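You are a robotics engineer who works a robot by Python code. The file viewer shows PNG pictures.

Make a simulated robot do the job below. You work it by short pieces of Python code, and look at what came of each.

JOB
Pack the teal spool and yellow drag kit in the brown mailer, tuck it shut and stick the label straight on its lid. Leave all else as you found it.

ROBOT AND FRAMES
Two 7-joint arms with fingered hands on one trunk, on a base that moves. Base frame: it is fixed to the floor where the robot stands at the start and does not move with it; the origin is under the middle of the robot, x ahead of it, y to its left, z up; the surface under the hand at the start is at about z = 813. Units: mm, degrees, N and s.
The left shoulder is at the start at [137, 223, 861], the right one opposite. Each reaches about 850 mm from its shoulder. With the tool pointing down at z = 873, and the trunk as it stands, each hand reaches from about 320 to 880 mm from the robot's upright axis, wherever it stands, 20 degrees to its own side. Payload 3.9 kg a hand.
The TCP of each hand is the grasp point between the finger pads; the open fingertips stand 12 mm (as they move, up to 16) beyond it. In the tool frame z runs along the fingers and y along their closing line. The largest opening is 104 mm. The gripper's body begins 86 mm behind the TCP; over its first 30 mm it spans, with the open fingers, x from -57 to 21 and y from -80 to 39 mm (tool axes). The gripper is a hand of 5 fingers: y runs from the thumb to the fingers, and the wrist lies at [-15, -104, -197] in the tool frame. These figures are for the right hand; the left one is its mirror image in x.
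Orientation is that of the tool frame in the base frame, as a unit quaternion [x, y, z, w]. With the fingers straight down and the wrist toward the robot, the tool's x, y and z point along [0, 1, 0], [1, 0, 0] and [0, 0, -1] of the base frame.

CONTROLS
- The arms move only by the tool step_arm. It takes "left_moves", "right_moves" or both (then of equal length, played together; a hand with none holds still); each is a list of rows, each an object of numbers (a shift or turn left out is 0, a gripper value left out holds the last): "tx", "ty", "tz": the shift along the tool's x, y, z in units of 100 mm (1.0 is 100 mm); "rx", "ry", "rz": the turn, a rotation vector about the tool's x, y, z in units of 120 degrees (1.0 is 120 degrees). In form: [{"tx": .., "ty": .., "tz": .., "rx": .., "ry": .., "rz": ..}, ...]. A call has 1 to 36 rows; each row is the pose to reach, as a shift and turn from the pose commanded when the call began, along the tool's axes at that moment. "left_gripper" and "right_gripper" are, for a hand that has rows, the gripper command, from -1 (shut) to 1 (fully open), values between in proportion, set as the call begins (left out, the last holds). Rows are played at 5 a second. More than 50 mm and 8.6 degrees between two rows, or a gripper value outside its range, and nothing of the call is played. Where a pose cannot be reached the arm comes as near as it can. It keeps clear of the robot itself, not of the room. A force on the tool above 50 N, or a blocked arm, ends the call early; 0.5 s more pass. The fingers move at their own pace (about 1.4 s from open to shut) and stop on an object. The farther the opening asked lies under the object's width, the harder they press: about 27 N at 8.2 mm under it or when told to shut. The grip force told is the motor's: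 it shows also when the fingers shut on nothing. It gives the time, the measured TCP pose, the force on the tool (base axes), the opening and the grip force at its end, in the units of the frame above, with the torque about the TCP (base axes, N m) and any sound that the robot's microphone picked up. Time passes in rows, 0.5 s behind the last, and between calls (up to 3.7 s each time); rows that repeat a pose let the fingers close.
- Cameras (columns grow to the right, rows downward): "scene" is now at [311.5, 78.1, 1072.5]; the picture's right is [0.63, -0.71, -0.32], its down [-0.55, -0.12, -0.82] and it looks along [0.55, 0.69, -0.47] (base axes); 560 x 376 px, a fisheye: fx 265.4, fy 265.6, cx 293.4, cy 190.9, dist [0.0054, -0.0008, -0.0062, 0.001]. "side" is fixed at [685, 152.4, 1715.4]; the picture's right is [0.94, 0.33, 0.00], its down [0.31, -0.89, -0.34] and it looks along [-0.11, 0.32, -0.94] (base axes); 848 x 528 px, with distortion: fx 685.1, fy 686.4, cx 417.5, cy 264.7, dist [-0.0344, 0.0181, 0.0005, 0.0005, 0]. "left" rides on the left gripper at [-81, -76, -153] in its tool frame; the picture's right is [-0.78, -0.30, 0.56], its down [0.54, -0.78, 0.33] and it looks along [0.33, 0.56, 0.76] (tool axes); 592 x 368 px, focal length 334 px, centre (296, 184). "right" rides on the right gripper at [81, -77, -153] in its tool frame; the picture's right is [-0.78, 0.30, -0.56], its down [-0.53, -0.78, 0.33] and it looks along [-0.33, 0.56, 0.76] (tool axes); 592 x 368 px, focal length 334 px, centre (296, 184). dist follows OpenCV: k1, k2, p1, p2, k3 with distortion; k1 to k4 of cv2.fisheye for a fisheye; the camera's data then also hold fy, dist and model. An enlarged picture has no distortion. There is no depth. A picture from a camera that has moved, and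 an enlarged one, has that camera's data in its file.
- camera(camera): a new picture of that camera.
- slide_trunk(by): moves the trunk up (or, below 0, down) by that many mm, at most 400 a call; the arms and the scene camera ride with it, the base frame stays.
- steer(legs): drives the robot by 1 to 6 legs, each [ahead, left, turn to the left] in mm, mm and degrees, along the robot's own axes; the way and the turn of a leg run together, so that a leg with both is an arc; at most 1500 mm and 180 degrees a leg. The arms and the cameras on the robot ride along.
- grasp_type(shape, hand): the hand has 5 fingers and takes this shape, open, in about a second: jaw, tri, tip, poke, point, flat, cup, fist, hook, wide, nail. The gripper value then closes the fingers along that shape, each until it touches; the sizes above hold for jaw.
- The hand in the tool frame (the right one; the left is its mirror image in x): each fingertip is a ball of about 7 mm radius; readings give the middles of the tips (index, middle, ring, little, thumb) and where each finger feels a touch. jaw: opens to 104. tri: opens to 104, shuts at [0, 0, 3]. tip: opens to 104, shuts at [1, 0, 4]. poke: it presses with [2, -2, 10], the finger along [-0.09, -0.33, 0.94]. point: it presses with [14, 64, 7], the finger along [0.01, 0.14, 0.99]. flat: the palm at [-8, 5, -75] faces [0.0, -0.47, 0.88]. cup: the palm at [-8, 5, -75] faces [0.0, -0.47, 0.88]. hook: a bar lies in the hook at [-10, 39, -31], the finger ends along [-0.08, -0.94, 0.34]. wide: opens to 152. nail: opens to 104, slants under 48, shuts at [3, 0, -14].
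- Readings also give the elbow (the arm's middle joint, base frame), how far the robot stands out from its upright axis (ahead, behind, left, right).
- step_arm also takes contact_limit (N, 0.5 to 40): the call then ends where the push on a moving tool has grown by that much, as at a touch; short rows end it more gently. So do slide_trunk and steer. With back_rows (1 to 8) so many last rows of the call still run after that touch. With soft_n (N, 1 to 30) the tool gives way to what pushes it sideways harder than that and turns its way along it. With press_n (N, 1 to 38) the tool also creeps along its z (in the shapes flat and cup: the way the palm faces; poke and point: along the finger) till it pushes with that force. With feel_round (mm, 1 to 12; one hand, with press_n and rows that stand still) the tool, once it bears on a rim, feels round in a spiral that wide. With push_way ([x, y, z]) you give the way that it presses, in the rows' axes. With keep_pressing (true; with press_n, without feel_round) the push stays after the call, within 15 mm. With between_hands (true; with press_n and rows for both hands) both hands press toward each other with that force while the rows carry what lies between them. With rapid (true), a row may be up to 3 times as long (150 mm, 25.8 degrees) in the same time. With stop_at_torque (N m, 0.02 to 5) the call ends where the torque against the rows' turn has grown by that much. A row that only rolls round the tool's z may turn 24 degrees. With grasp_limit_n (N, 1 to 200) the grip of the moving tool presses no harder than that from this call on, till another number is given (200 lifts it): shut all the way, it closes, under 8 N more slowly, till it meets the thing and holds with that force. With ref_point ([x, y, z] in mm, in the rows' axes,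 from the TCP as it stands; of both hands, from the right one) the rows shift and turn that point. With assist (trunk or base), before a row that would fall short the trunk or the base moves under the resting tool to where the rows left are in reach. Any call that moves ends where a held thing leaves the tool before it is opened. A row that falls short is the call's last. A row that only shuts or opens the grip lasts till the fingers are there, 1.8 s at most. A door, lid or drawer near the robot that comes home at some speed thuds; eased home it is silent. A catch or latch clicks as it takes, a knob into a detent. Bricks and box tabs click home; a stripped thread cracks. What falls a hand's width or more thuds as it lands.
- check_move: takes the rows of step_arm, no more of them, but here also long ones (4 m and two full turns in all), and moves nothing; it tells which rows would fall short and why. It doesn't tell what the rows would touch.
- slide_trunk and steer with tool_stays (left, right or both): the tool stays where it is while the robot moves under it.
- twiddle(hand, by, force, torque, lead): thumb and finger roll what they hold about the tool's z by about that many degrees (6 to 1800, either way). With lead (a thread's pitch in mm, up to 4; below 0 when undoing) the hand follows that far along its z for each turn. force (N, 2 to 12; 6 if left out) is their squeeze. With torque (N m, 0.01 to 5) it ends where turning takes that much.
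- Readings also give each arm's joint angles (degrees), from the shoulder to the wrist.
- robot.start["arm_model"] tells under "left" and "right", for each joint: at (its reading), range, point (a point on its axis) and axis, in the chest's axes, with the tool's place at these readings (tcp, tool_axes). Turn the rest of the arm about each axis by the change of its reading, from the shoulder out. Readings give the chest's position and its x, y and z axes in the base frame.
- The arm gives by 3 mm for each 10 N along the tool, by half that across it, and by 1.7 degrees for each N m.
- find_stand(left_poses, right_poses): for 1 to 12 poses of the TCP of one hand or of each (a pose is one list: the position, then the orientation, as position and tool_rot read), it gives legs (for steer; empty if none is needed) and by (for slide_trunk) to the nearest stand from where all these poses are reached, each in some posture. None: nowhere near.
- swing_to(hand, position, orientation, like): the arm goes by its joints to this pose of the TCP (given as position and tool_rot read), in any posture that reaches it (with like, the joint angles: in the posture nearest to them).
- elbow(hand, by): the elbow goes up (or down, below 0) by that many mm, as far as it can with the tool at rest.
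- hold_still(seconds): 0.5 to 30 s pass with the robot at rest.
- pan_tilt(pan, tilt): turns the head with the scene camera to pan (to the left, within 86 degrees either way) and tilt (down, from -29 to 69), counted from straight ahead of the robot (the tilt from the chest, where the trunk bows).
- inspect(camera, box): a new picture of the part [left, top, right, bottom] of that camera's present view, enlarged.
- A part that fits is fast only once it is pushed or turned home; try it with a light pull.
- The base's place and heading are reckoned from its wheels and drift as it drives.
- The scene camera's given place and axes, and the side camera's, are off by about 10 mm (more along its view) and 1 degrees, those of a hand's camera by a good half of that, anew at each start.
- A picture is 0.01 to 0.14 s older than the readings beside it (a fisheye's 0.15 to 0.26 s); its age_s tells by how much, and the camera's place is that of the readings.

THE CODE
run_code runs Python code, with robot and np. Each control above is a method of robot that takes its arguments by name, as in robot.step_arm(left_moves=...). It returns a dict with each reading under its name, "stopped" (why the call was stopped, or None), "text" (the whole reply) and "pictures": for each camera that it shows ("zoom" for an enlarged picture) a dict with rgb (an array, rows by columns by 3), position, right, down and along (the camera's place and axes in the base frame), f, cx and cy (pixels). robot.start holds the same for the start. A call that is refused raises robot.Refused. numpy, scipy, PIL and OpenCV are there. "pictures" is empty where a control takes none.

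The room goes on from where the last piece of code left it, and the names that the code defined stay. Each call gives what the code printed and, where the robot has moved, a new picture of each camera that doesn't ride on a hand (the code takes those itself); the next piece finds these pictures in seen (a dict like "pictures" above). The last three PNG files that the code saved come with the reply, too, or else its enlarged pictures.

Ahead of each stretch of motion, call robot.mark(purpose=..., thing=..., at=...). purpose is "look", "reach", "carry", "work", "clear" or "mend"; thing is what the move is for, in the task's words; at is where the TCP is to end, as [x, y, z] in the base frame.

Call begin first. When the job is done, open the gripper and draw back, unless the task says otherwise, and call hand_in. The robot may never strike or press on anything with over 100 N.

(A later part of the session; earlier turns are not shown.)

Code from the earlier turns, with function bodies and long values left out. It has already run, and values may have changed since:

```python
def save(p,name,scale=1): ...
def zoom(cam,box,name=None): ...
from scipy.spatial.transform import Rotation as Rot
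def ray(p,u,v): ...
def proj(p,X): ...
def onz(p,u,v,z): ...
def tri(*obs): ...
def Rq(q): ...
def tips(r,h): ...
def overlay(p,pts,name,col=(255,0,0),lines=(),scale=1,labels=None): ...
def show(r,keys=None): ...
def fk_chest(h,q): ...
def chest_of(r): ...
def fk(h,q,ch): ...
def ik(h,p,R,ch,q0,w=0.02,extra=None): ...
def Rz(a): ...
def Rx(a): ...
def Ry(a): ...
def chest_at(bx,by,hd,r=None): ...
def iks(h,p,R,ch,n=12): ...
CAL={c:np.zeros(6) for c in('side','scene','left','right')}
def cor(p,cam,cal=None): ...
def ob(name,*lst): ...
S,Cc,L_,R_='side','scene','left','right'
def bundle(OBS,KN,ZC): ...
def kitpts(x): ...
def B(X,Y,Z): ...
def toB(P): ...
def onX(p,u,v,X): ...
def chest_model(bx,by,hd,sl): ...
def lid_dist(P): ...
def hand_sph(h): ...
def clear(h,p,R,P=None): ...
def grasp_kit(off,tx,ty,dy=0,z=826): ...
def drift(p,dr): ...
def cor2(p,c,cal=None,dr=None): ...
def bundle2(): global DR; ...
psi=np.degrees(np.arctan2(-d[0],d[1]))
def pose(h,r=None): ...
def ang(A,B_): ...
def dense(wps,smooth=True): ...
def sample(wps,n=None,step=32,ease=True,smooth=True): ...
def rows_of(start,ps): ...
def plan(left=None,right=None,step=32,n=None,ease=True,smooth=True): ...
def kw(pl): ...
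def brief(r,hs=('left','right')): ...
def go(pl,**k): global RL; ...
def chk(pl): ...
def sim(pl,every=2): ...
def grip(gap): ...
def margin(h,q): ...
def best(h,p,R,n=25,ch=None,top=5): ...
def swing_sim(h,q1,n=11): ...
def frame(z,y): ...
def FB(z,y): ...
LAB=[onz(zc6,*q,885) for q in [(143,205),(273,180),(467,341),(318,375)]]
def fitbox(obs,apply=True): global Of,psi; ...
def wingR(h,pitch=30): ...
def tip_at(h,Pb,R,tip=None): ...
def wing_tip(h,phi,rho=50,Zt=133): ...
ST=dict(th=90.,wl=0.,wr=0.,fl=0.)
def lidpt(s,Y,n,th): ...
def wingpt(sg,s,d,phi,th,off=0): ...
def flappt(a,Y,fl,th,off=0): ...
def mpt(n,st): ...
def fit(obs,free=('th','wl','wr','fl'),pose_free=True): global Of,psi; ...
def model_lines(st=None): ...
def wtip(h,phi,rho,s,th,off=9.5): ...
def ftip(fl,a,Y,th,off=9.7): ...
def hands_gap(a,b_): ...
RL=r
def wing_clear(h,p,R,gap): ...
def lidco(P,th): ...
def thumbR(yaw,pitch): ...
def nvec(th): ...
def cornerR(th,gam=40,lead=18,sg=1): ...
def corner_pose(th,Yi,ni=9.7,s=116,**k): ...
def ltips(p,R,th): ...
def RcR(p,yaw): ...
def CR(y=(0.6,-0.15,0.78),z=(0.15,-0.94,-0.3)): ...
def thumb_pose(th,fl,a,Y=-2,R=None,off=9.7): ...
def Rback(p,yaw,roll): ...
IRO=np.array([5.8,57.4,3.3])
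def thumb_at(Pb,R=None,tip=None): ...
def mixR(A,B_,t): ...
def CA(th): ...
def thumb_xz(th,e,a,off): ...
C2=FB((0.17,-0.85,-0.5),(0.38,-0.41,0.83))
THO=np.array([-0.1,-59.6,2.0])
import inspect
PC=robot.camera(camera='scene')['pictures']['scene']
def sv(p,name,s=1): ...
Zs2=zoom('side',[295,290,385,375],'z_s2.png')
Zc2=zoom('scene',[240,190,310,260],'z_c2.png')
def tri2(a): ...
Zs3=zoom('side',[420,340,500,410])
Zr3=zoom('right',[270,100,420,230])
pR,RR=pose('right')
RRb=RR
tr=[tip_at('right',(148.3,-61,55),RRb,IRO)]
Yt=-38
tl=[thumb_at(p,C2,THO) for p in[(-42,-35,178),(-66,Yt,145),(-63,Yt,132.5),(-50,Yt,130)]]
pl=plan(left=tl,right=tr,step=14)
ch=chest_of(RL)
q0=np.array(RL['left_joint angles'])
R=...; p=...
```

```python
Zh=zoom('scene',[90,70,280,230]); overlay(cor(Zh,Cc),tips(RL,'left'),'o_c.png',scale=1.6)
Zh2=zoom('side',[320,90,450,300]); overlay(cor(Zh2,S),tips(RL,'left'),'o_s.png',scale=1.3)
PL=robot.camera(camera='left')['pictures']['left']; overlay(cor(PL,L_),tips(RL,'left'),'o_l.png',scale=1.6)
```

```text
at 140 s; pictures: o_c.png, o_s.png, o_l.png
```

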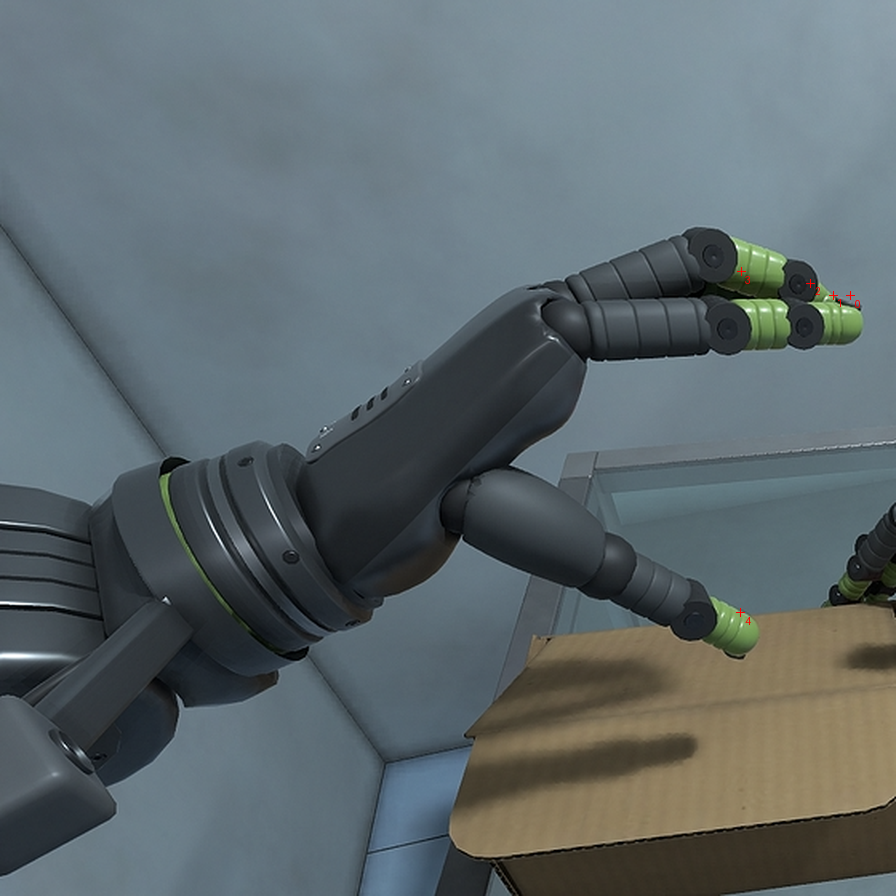

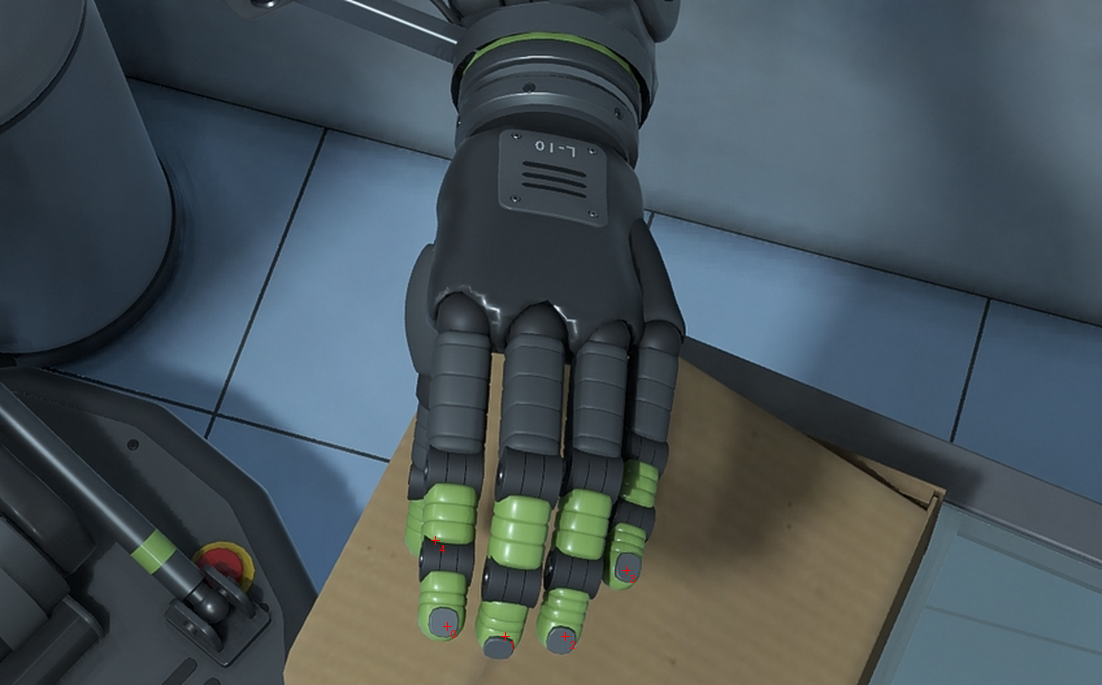

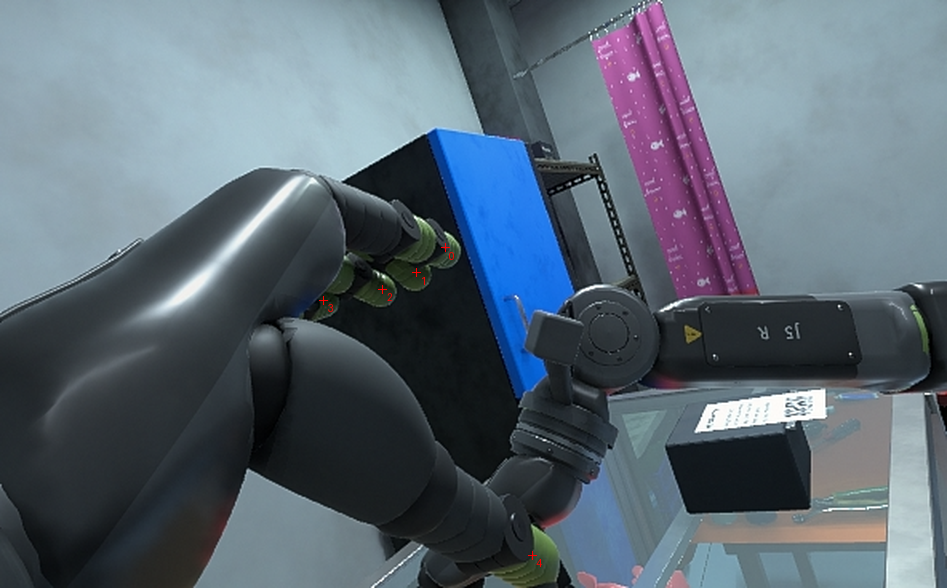

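```python
print('index',tri2([(S,Zh2,441/1.3,618/1.3),(Cc,Zh,843/1.6,324/1.6)]),toB(tips(RL,'left')[0]))
print('thumb',tri2([(S,Zh2,432/1.3,535/1.3),(Cc,Zh,738/1.6,633/1.6)]),toB(tips(RL,'left')[4]))
print(CAL); print({k:Zh[k] for k in Zh if k!='rgb'}); print({k:PC[k] for k in PC if k!='rgb'})
PC=robot.camera(camera='scene')['pictures']['scene']
overlay(cor(PC,Cc),list(tips(RL,'left'))+list(tips(RL,'right')),'o_c.png',scale=2.5,lines=model_lines())
Zt=zoom('scene',[215,165,315,230]); overlay(cor(Zt,Cc),[tips(RL,'left')[4],tips(RL,'right')[4],tips(RL,'right')[0]],'o_s.png',scale=1.5,lines=model_lines())
Zd=zoom('left',[380,215,540,335]); overlay(cor(Zd,L_),LAB,'o_l.png',scale=1.3)
```

```text
index (array([ 30.2, -80.4, 294.2]), [0.1, 0.1]) [ 34.62 -83.87 301.79]
thumb (array([ -8.3, -29.2, 195.6]), [0.7, 0.7]) [ -4.7  -31.96 202.18]
{'side': array([-1.95, -4.9 ,  1.1 , -0.1 ,  0.01, -0.4 ]), 'scene': array([-7.11, -1.18, -7.98, -0.22,  1.  , -0.25]), 'left': array([ 0.82,  1.81, -1.08, -0.55, -0.04, -0.08]), 'right': array([ 1.53,  1.11, -0.79, -0.65,  0.15,  0.48])}
{'position': array([ 270.5,  352.3, 1228.5]), 'right': array([-0.21, -0.98, -0.03]), 'down': array([-0.67,  0.16, -0.72]), 'along': array([ 0.71, -0.13, -0.69]), 'f': 553.5, 'cx': 587.9, 'cy': 402.9, 'age_s': 0.23}
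{'position': array([ 270.5,  352.3, 1228.5]), 'right': array([-0.21, -0.98, -0.03]), 'down': array([-0.67,  0.16, -0.72]), 'along': array([ 0.71, -0.13, -0.69]), 'f': 265.4, 'cx': 293.4, 'cy': 190.9, 'fy': 265.6, 'dist': array([ 0.01, -0.  , -0.01,  0.  ]), 'model': 'fisheye', 'age_s': 0.23}
at 140 s; pictures: o_c.png, o_s.png, o_l.png
```

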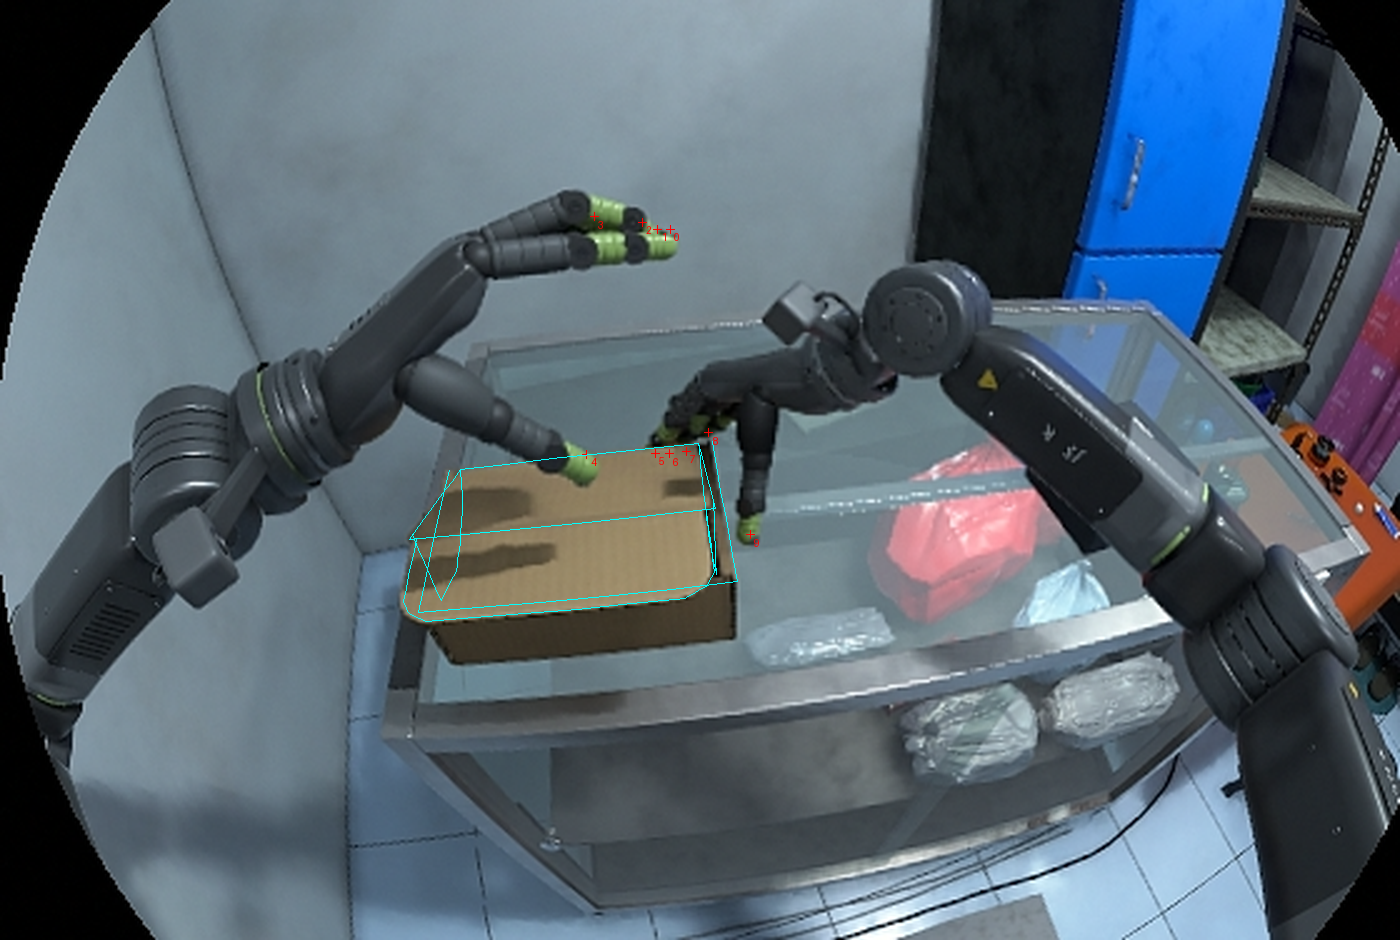

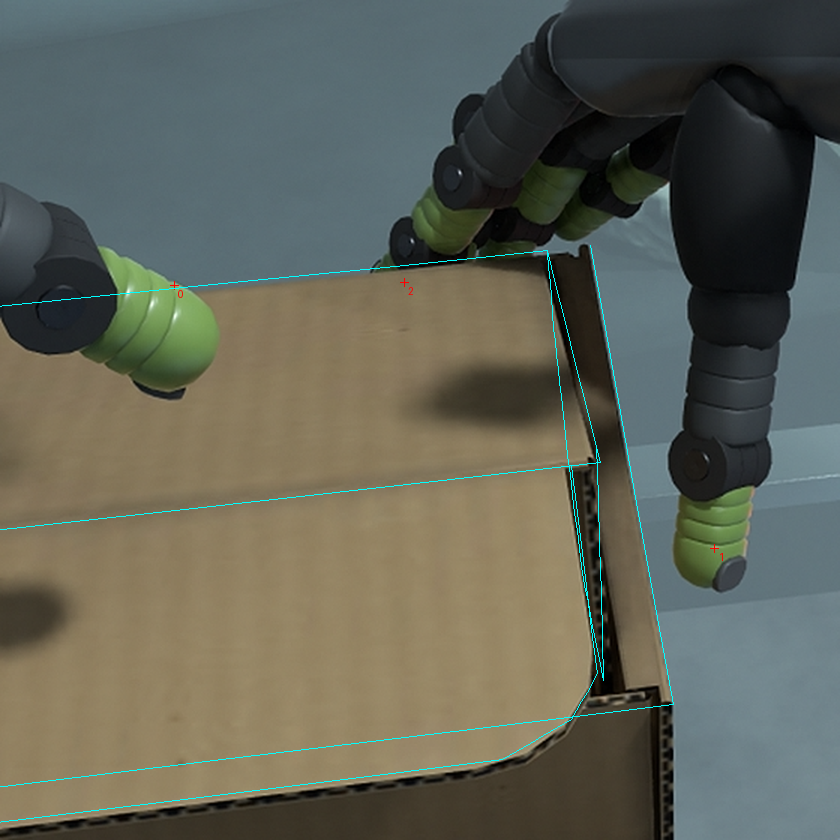

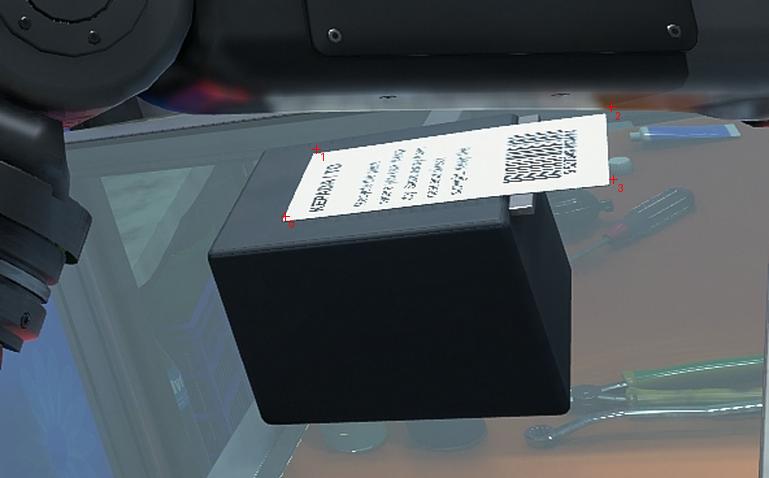

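```python
def LO(zx,zz,yx): return FB((zx,-np.sqrt(1-zx*zx-zz*zz),zz),(yx,0,np.sqrt(1-yx*yx)))
Ca=LO(-0.08,-0.58,0.3); C3=LO(0.13,-0.6,0.3)
RRb=Rz(psi)@Rx(8)@Rz(-psi)@RR
tr=[tip_at('right',(148.3,-58,56),RRb,IRO)]
p,R=tr[0]; camR=toB(p+R@np.array([81,-77,-153])); print('camR',camR,[toB(p+R@np.array(t)).round() for t in RL['right_fingertips']])
Yt=-30
for P,R in(((-60,Yt,132),Ca),((-3,Yt,116),C3),((2,Yt,95),C3)):
    p,_=thumb_at(P,R,THO); T=[toB(p+R@np.array(t)) for t in RL['left_fingertips']]
    print(P,[t.round() for t in T[:3]],'to cam',min(np.linalg.norm(t-camR) for t in T).round(),'heel',(Rz(psi).T@R@np.array([45,-5,-118])).round(),(Rz(psi).T@R@np.array([52,35,-102])).round(),'Lcam',toB(p+R@np.array([-81,-76,-153])).round())
tl=[thumb_at((-42,-31,178),mixR(C2,Ca,0.6),THO),thumb_at((-66,Yt,147),Ca,THO),thumb_at((-64,Yt,133),Ca,THO)]
pl=plan(left=tl,right=tr,step=16)
print(len(pl['left'])); sim(pl,2); chk(pl)
for p,R in pl['left']: print(toB(p+R@THO).round(1))
```

```text
camR [  38.1  -159.85  216.09] [array([149., -58.,  57.]), array([157., -68.,  46.]), array([165., -82.,  38.]), array([ 175., -104.,   44.]), array([  50., -121.,   46.])]
(-60, -30, 132) [array([ -29., -101.,  223.]), array([-13., -99., 217.]), array([  4., -95., 215.])] to cam 73.0 heel [ 51. 104.  51.] [68. 69. 70.] Lcam [-129.   95.  234.]
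(-3, -30, 116) [array([ 44., -93., 206.]), array([ 59., -87., 200.]), array([ 74., -79., 198.])] to cam 68.0 heel [ 23. 112.  54.] [48. 82. 73.] Lcam [-102.   71.  219.]
(2, -30, 95) [array([ 49., -93., 185.]), array([ 64., -87., 179.]), array([ 79., -79., 177.])] to cam 75.0 heel [ 23. 112.  54.] [48. 82. 73.] Lcam [-97.  71. 198.]
8
left 0 [ 538.52  356.71 1062.62] q [ 58.  71. -30. 134.  83. -17.  24.] e 0.0 elb [416. 845. 958.] (67, 8, 154)
left 2 [ 514.72  355.27 1046.74] q [ 54.  70. -27. 135. 100. -20.   8.] e 0.0 elb [413. 844. 948.] (89, 8, 156)
left 4 [ 488.7   354.48 1023.42] q [ 48.  68. -22. 136. 109. -24.  -2.] e 0.0 elb [408. 843. 932.] (113, 7, 155)
left 6 [480.44 354.1  998.22] q [ 42.  66. -20. 136. 114. -26. -10.] e 0.0 elb [402. 840. 914.] (120, 7, 148)
left 7 [481.83 354.04 992.32] q [ 40.  66. -20. 135. 114. -26. -12.] e 0.0 elb [400. 839. 910.] (119, 7, 145)
right 0 [633.21 307.27 868.21] q [  85.   14.  -63.   77.  -93.   65. -161.] e 0.0 elb [340.   6. 944.] (-12, 9, 71)
right 2 [631.   308.94 866.92] q [  84.   15.  -62.   78.  -92.   63. -161.] e 0.0 elb [336.   3. 936.] (-13, 9, 74)
right 4 [628.55 310.8  865.49] q [  82.   15.  -61.   79.  -91.   62. -162.] e 0.0 elb [332.   1. 928.] (-12, 9, 78)
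right 6 [626.51 312.35 864.3 ] q [  81.   16.  -60.   79.  -90.   61. -162.] e 0.0 elb [328.  -1. 920.] (-10, 9, 81)
right 7 [626.1  312.66 864.06] q [  81.   16.  -60.   79.  -90.   61. -162.] e 0.0 elb [327.  -1. 919.] (-10, 9, 82)
every row is in reach
left fingertips at the last pose, as now bent (base frame): [[492.0, 316.0, 1036.0], [508.0, 316.0, 1030.0], [525.0, 319.0, 1027.0], [541.0, 338.0, 1032.0], [467.0, 388.0, 945.0]]
right fingertips at the last pose, as now bent (base frame): [[677.0, 344.0, 870.0], [684.0, 333.0, 859.0], [691.0, 319.0, 851.0], [699.0, 297.0, 858.0], [573.0, 288.0, 860.0]]
[-11.1 -32.  199.4]
[-21.5 -31.9 193.6]
[-33.7 -31.5 185.1]
[-45.1 -30.9 175.2]
[-58.1 -30.8 163.3]
[-65.9 -30.2 149.5]
[-65.4 -30.1 138.9]
[-64. -30. 133.]
at 140 s; pictures: scene, side
```

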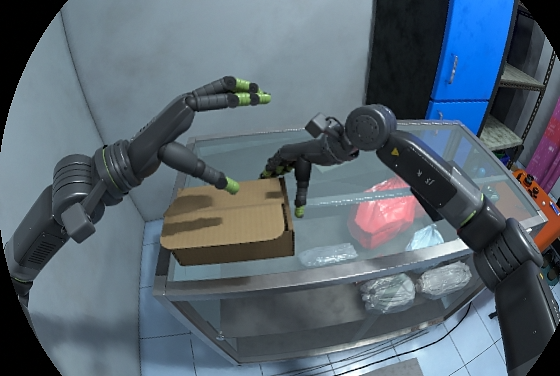

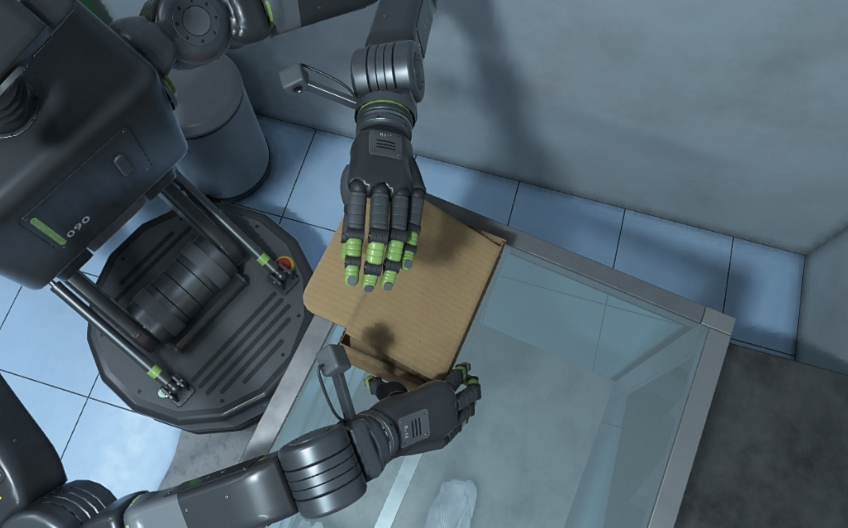

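```python
tr=tip_at('right',(148.3,-60,56),RRb,IRO)
tl=[thumb_at((-42,-31,178),mixR(C2,Ca,0.6),THO),thumb_at((-65,Yt,148),Ca,THO),thumb_at((-63,Yt,134),Ca,THO)]
pl=plan(left=tl,right=[tr],step=16)
for P in[(-59,Yt,132),(-55,Yt,131),(-51,Yt,130.3),(-47,Yt,129.6),(-43,Yt,129)]:
    pl['left'].append(thumb_at(P,Ca,THO)); pl['right'].append(tr)
robot.mark(purpose='work',thing='tuck flap of the brown mailer',at=[float(v) for v in pl['left'][-1][0]])
r=go(pl)
def st():
    print('thumb',toB(tips(RL,'left')[4]),'tool',RL['left_fingertips'][4],'F box',Rz(-psi)@np.array(RL['left_force']),'| R index',toB(tips(RL,'right')[0]),'F',Rz(-psi)@np.array(RL['right_force']))
st()
Zc=zoom('scene',[140,150,320,275],'z_c.png'); Zs=zoom('side',[290,180,530,400],'z_s.png')
```

```text
t 143.1 stopped: None
left pos [502.1, 352.9, 985.7] B [-24.93 -62.02 172.7 ] F [-4.2, 1.0, 1.3] gap 101.0 gf 0.0 q [43.3, 64.9, -23.5, 131.9, 116.5, -27.1, -15.4] elb [410.2, 835.9, 908.8]
right pos [630.0, 310.3, 864.2] B [106.   -94.15  51.2 ] F [3.8, -0.9, -0.9] gap 104.0 gf 0.1 q [80.7, 16.2, -59.8, 79.5, -90.0, 60.7, -162.4] elb [326.8, -4.6, 919.0]
  | left_touch: [-, -, -, -, [3.4, -57.9, -2.5]]
  | right_touch: [[8.9, 46.5, -16.8], -, -, -, -]
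  | left joints allow a turn about the tool's z of: [190.0, -10.0]
  | right joints allow a turn about the tool's z of: [130.0, 0.0]
thumb [-46.5  -27.53 126.93] tool [-2.0, -61.2, 0.6] F box [-4.27  0.66  1.3 ] | R index [155.34 -60.52  56.06] F [ 3.86 -0.59 -0.9 ]
at 143 s; pictures: scene, side, z_c.png, z_s.png
```

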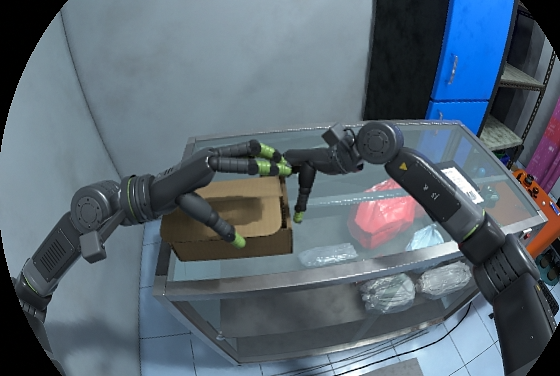

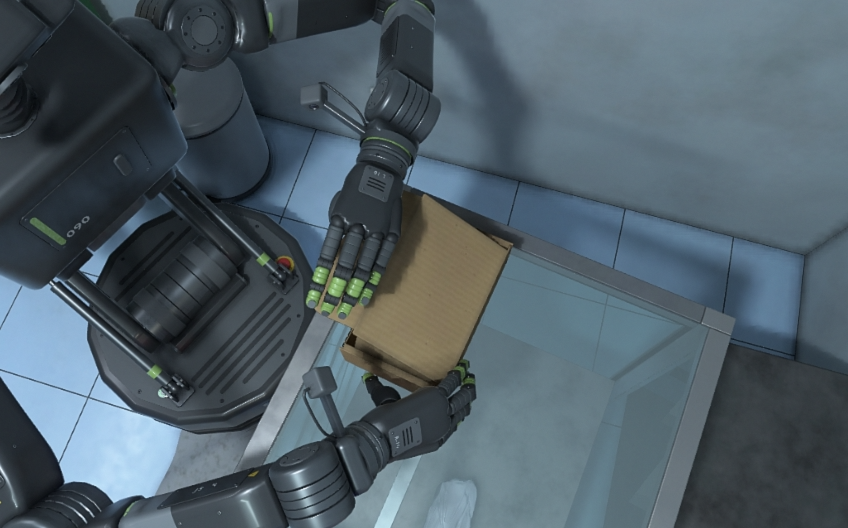

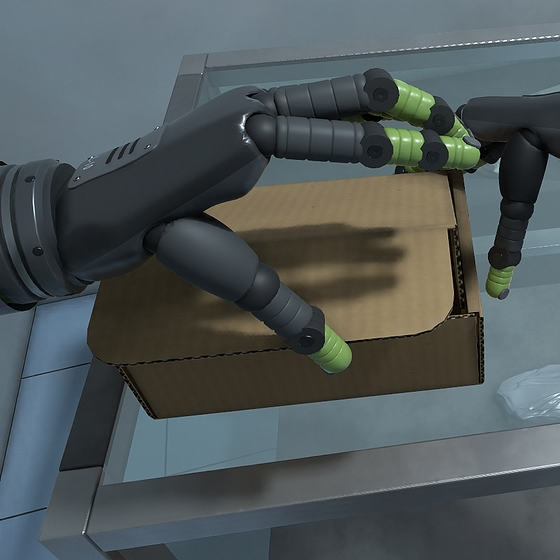

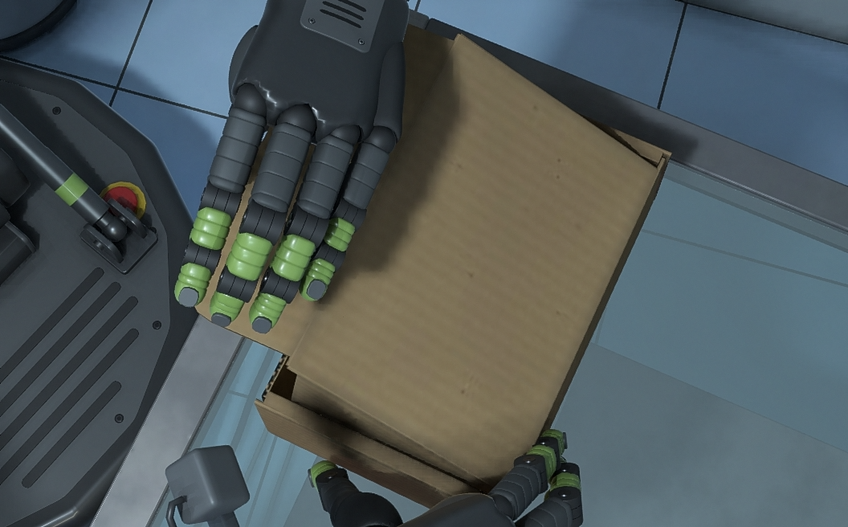

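```python
ST['th']=28;ST['fl']=35
obs=[('FRT',Cc,Zc,483,315),('FRB',Cc,Zc,483,383),('FLB',Cc,Zc,155,419),('LRT',Cc,Zc,456,226),
('BLT',S,Zs,671,153),('LRT',S,Zs,287,367),('FRT',S,Zs,255,403),('LLT',S,Zs,458,35)]
fit(obs,free=('th',))
Zs2=zoom('side',[295,290,385,375]); Zc2=zoom('scene',[215,195,305,265])
overlay(cor(Zs,S),tips(RL,'right'),'o_s.png',lines=model_lines())
overlay(cor(Zc2,Cc),[tips(RL,'left')[4]],'o_c.png',lines=model_lines(),scale=1.5)
PR=robot.camera(camera='right')['pictures']['right'];overlay(cor(PR,R_),tips(RL,'right'),'o_r.png',lines=model_lines(),scale=1.5)
st(); p,R=pose('right'); print('touch',toB(p+R@np.array([8.9,46.5,-16.8])))
p,R=pose('left'); print('touch L',toB(p+R@np.array([3.4,-57.9,-2.5])))
print(np.degrees(Rot.from_matrix(pose('right')[1]@RRb.T).as_rotvec()),np.degrees(Rot.from_matrix(pose('left')[1]@Ca.T).as_rotvec()))
```

```text
box [539.47 414.67  -5.69] moved [ 7.51  1.97 -1.06] {'th': 25.6, 'wl': 87.6, 'wr': 91, 'fl': 35} res [0.2  1.13 0.79 1.04 0.35 1.92 2.36 2.11]
thumb [-53.26 -31.09 126.93] tool [-2.0, -61.2, 0.6] F box [-4.28  0.58  1.3 ] | R index [149.15 -60.35  56.06] F [ 3.87 -0.52 -0.9 ]
touch [140.77 -74.51  73.15]
touch L [-46.88 -29.69 129.57]
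[-0.06  0.11 -0.22] [0.34 0.53 0.27]
at 143 s; pictures: o_s.png, o_c.png, o_r.png
```

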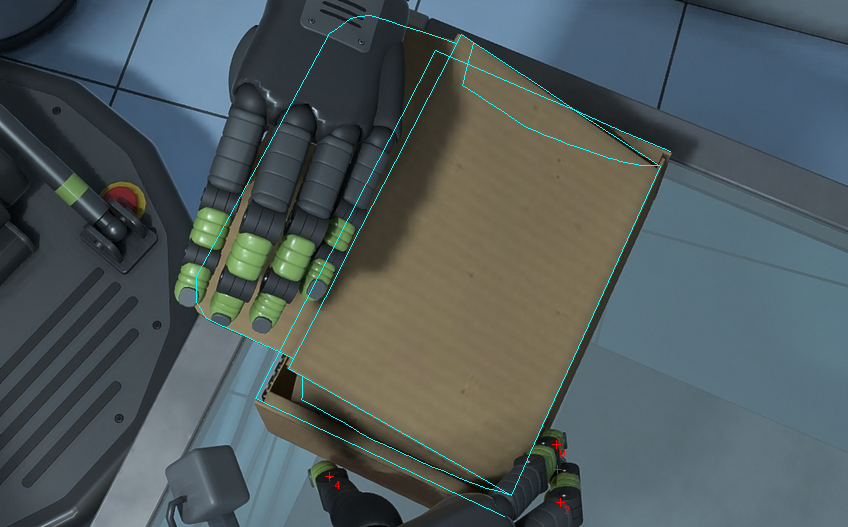

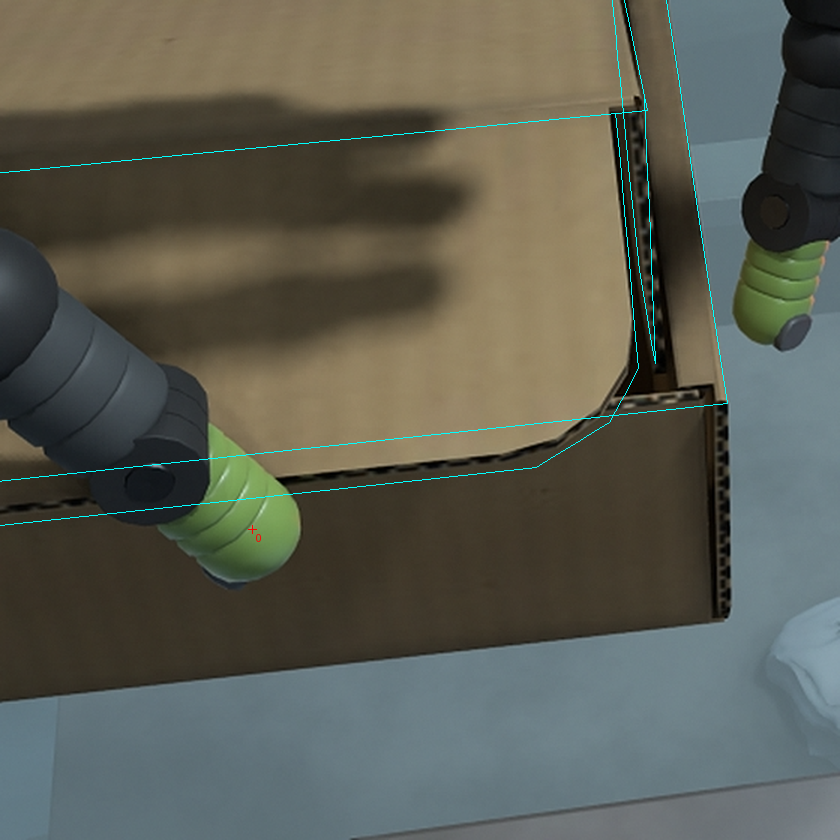

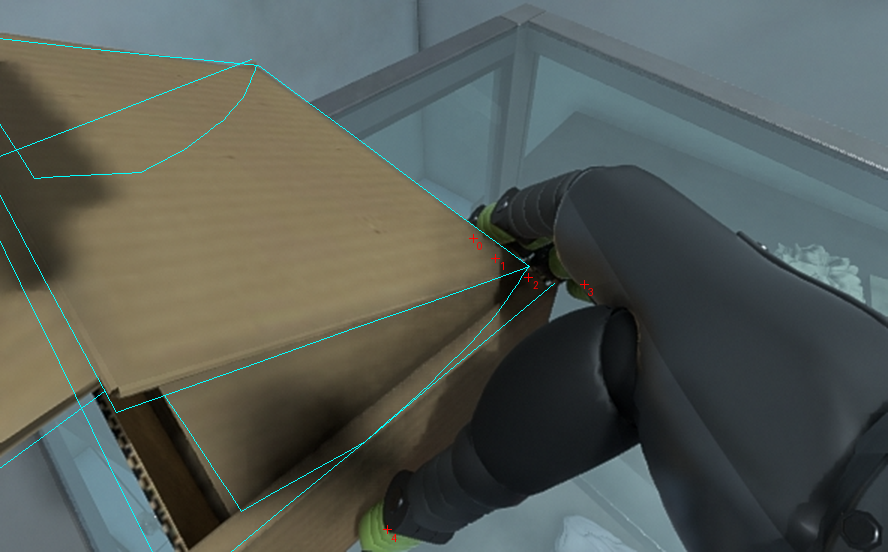

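```python
tp=np.array(RL['left_fingertips'][4])
P0=toB(tips(RL,'left')[4]); P1=np.array([-18,-33,118.5])
pl={'left':[]}
n=9
for i in range(1,n+1):
    u=i/n; pl['left'].append(thumb_at(P0*(1-u)+P1*u,mixR(Ca,C3,0.75*u),tp))
robot.mark(purpose='work',thing='tuck flap of the brown mailer',at=[float(v) for v in pl['left'][-1][0]])
r=go(pl); st()
Zc=zoom('scene',[140,150,320,275],'z_c.png'); Zs=zoom('side',[290,180,530,400],'z_s.png')
PR=robot.camera(camera='right')['pictures']['right']; sv(PR,'a_right.png',1.5)
```

```text
t 145.8 stopped: None
left pos [544.4, 350.9, 979.0] B [ 11.23 -62.97 166.  ] F [-2.5, 1.5, 0.4] gap 95.7 gf 0.0 q [50.0, 69.0, -33.9, 131.3, 97.7, -17.1, 0.9] elb [410.8, 841.1, 937.1]
  | left_touch: [-, -, -, -, [6.1, -54.1, -4.5]]
  | right_touch: [[8.2, 45.8, 5.7], -, -, -, -]
  | left joints allow a turn about the tool's z of: [0.0, 0.0]
thumb [-11.99 -33.65 121.8 ] tool [0.5, -57.9, 0.6] F box [-2.64  1.24  0.4 ] | R index [138.79 -62.18  56.23] F [ 3.73  0.87 -0.1 ]
at 147 s; pictures: scene, side, z_c.png, z_s.png, a_right.png
```

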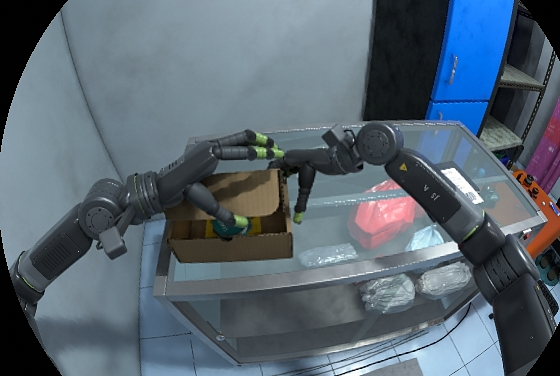

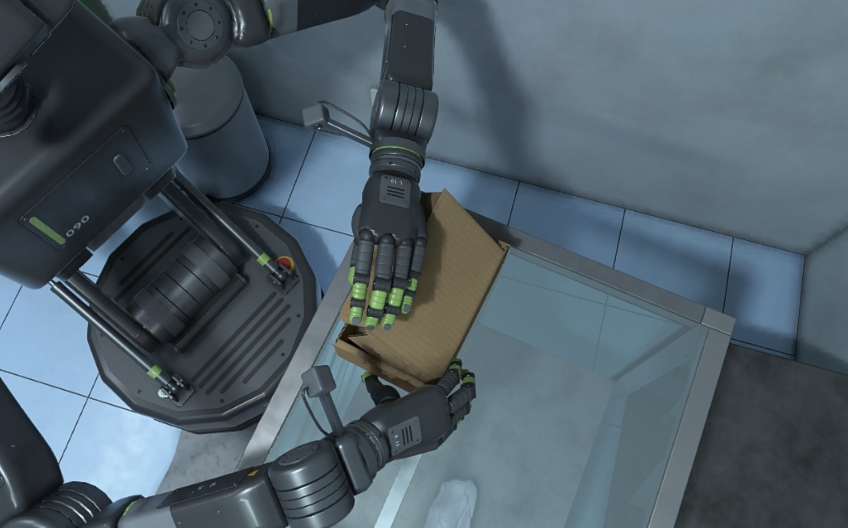

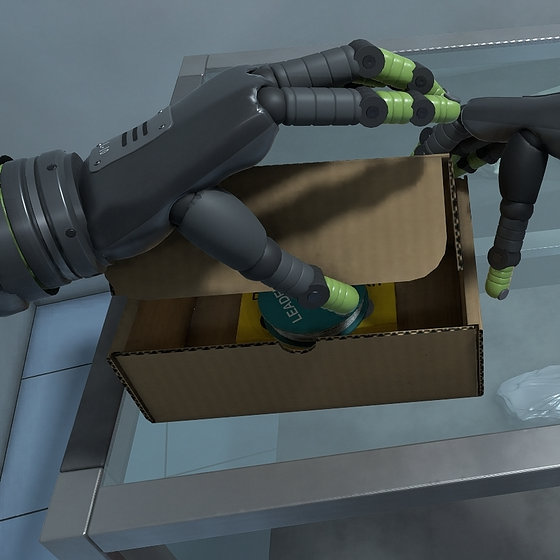

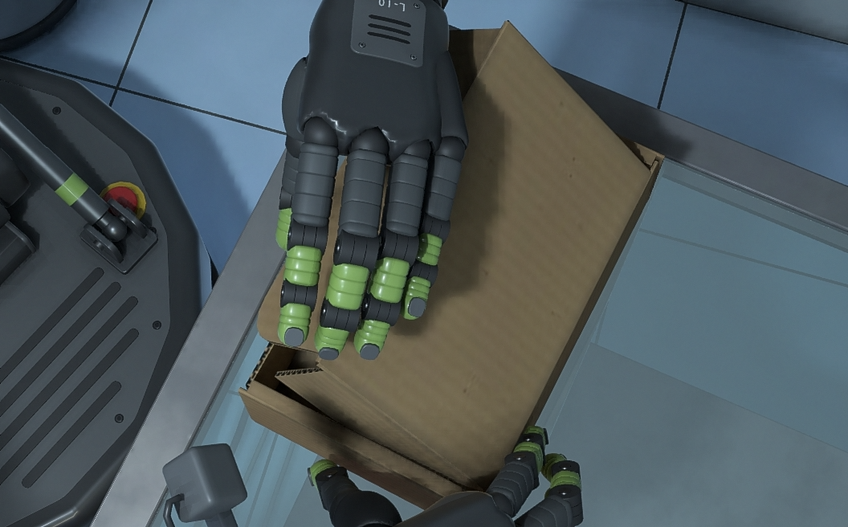

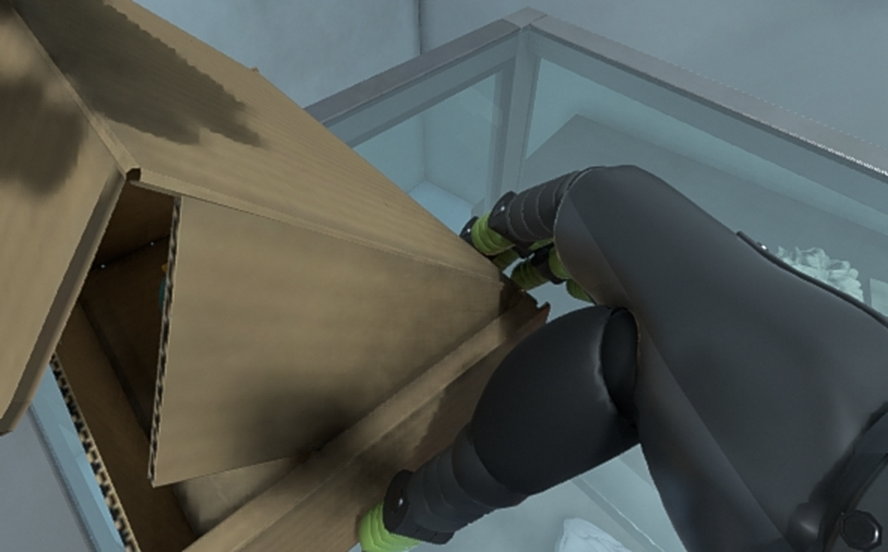

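```python
print(RL['text'])
ST['th']=46;ST['fl']=95
obs=[('FRT',Cc,Zc,481,327),('FRB',Cc,Zc,482,395),('FLB',Cc,Zc,154,422),('FLT',Cc,Zc,109,354),('LRT',Cc,Zc,448,155),
('BLT',S,Zs,663,158),('FRT',S,Zs,239,392),('LLT',S,Zs,508,20),('LRT',R_,PR,133/1.5,175/1.5),('BRT',R_,PR,549/1.5,305/1.5),('WRT',R_,PR,152/1.5,486/1.5),('WRT',S,Zs,276,375)]
fit(obs,free=('th','wr'))
st(); p,R=pose('right'); print('touch',toB(p+R@np.array([8.2,45.8,5.7])))
p,R=pose('left'); tch=toB(p+R@np.array([6.1,-54.1,-4.5])); print('touch L',tch)
d=tch[[0,2]]-CA(ST['th']); print('len',np.linalg.norm(d),'e',np.degrees(np.arctan2(d[1],-d[0])))
ST['fl']=ST['th']-np.degrees(np.arctan2(d[1],-d[0]))+2; print(ST)
Zc2=zoom('scene',[170,165,305,265])
overlay(cor(Zs,S),tips(RL,'right'),'o_s.png',lines=model_lines())
overlay(cor(Zc2,Cc),[tips(RL,'left')[4]],'o_c.png',lines=model_lines(),scale=1.7)
overlay(cor(PR,R_),tips(RL,'right'),'o_r.png',lines=model_lines(),scale=1.5)
```

```text
time: 145.8
left_position: [544.4, 350.9, 979.0]
left_tool_rot: [0.877, 0.164, -0.078, 0.445]
left_force: [-2.5, 1.5, 0.4]
left_torque: [0.09, 0.14, 0.07]
left_finger_gap: 95.7
left_gripper_force: 0.0
left_shape: jaw
left_fingertips: [[-6.0, 59.8, 3.8], [11.1, 58.7, 4.6], [28.1, 60.3, 1.8], [42.9, 55.6, -19.0], [0.5, -57.9, 0.6]]
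left_touch: [-, -, -, -, [6.1, -54.1, -4.5]]
left_joint angles: [50.0, 69.0, -33.9, 131.3, 97.7, -17.1, 0.9]
left_elbow: [410.8, 841.1, 937.1]
right_position: [628.9, 311.2, 865.7]
right_tool_rot: [0.5, 0.806, 0.2, -0.247]
right_force: [3.8, 0.5, -0.1]
right_torque: [0.05, -0.07, -0.13]
right_finger_gap: 101.2
right_gripper_force: 0.1
right_shape: jaw
right_fingertips: [[5.7, 50.4, 4.6], [-10.5, 59.4, 4.1], [-28.2, 58.7, 0.8], [-43.8, 57.2, -18.7], [0.5, -59.9, 1.0]]
right_touch: [[8.2, 45.8, 5.7], -, -, -, -]
right_joint angles: [80.6, 16.3, -59.8, 79.6, -90.0, 60.5, -162.4]
right_elbow: [325.2, -1.5, 919.1]
left joints allow a turn about the tool's z of: [0.0, 0.0]
trunk travel left (down, up): [-152.0, 239.0]
robot x, y, heading: [82.7, 405.5, -19.7]
stands out: [632.0, 431.0, 603.0, 375.0]
chest position: [110.5, 395.2, 1033.0]
chest axes: [[0.9203, -0.335, -0.2022], [0.3418, 0.9398, -0.0015], [0.1906, -0.0677, 0.9793]]
head pan, tilt: [8.0, 32.0]
box [534.7  417.15  -7.88] moved [-4.76  2.48 -2.19] {'th': 46.6, 'wl': 87.6, 'wr': 88.1, 'fl': 95} res [1.18 1.23 1.16 2.17 2.31 2.02 2.58 2.63 2.13 1.73 2.25 4.29]
thumb [ -5.64 -35.88 121.8 ] tool [0.5, -57.9, 0.6] F box [-2.68  1.14  0.4 ] | R index [146.12 -58.64  56.23] F [ 3.7   1.02 -0.1 ]
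touch [140.78 -58.92  56.5 ]
touch L [  0.4  -31.77 126.1 ]
len 65.5136965096681 e -44.75774592503102
{'th': 46.574349420559784, 'wl': 87.55676093674305, 'wr': 88.07331448777748, 'fl': np.float64(93.3320953455908)}
at 149 s; pictures: o_s.png, o_c.png, o_r.png
```

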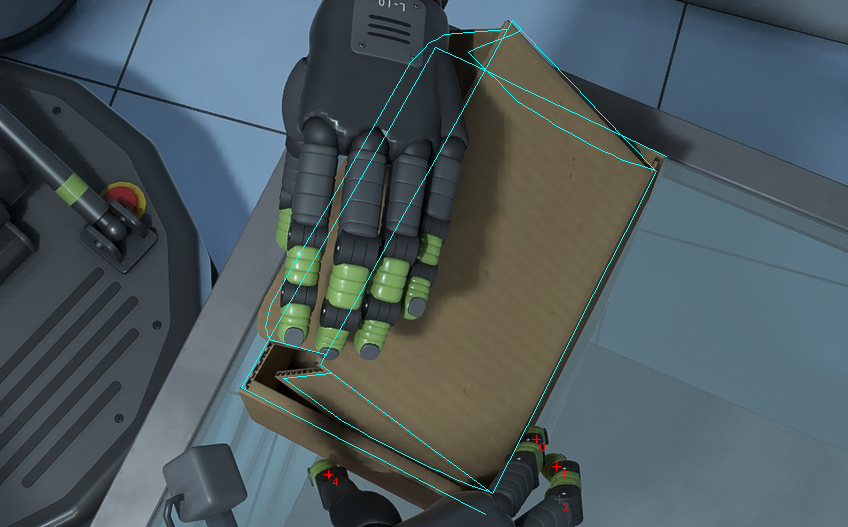

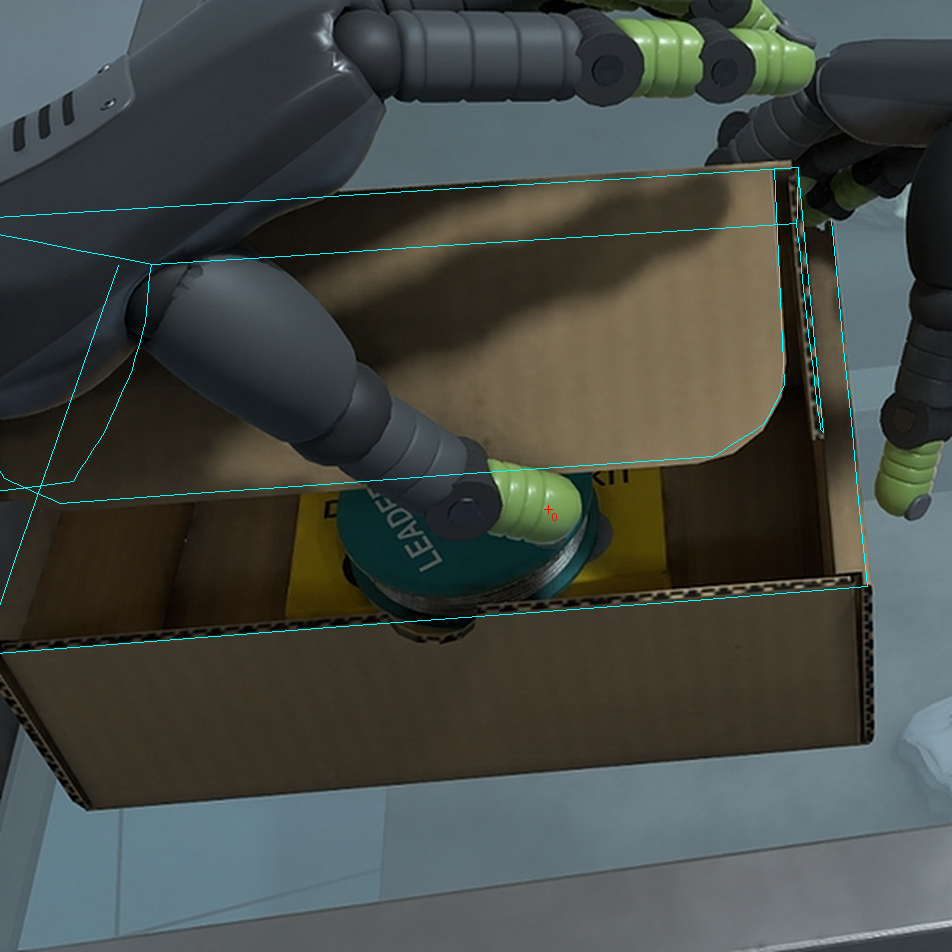

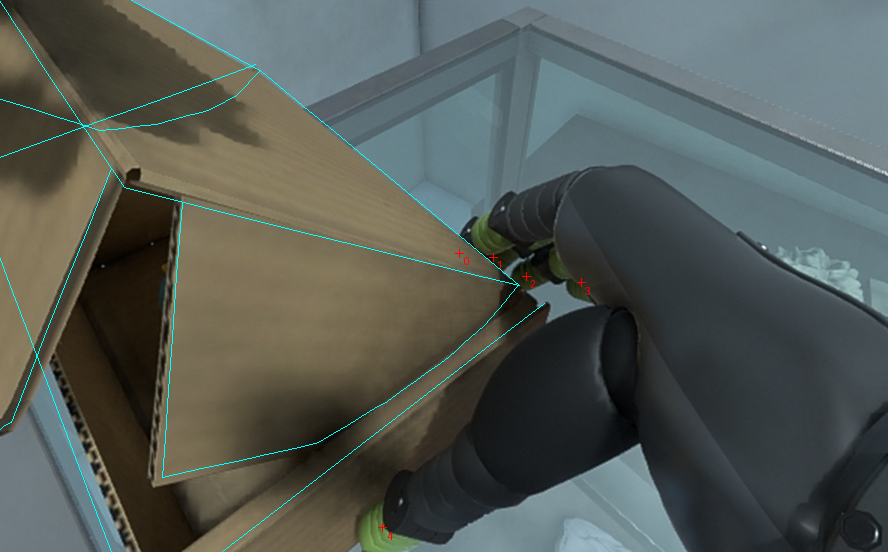

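```python
tp=np.array(RL['left_fingertips'][4]); Rn=pose('left')[1]
P0=toB(tips(RL,'left')[4]); c=CA(46.6); d=P0[[0,2]]-c; r0=np.linalg.norm(d); e0=np.degrees(np.arctan2(d[1],-d[0])); print(r0,e0)
pl={'left':[]}
us=[0.1,0.25,0.42,0.6,0.77,0.91,1]
for u in us:
    e=np.radians(e0+(-12-e0)*u); rr=r0+1.5*u
    pl['left'].append(thumb_at((c[0]-rr*np.cos(e),P0[1]-3*u,c[1]+rr*np.sin(e)),Rn,tp*(1-u)+THO*u))
sim(pl,3)
robot.mark(purpose='work',thing='tuck flap of the brown mailer',at=[float(v) for v in pl['left'][-1][0]])
r=go(pl); st()
Zc=zoom('scene',[140,140,320,275],'z_c.png'); Zs=zoom('side',[290,180,530,400],'z_s.png')
PR=robot.camera(camera='right')['pictures']['right']; sv(PR,'a_right.png',1.5)
```

```text
72.8980099457409 -43.81880924336695
left 0 [541.67 351.02 982.09] q [ 50.  69. -34. 131.  98. -17.   1.] e 0.0 elb [410. 844. 938.] (60, 8, 135)
left 3 [530.55 351.29 999.77] q [ 53.  71. -34. 134.  93. -18.  10.] e 0.0 elb [411. 846. 948.] (71, 8, 149)
left 6 [ 525.16  351.02 1015.95] q [ 56.  71. -33. 135.  90. -20.  15.] e 0.0 elb [415. 845. 952.] (76, 8, 157)
t 150.8 stopped: None
left pos [524.2, 350.1, 1015.8] B [ -1.21 -67.86 202.8 ] F [-1.5, 0.4, 0.3] gap 92.2 gf 0.0 q [56.4, 70.2, -33.4, 135.0, 88.5, -20.1, 16.8] elb [414.7, 843.6, 951.0]
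  | left_touch: [-, -, -, -, [5.5, -52.1, -6.1]]
  | right_touch: [[7.7, 46.7, 6.2], -, -, -, -]
  | left joints allow a turn about the tool's z of: [0.0, 0.0]
thumb [-24.5  -41.37 160.59] tool [0.0, -55.0, 1.0] F box [-1.54  0.19  0.3 ] | R index [144.27 -57.28  54.79] F [ 1.24 -0.94  0.9 ]
at 152 s; pictures: scene, side, z_c.png, z_s.png, a_right.png
```

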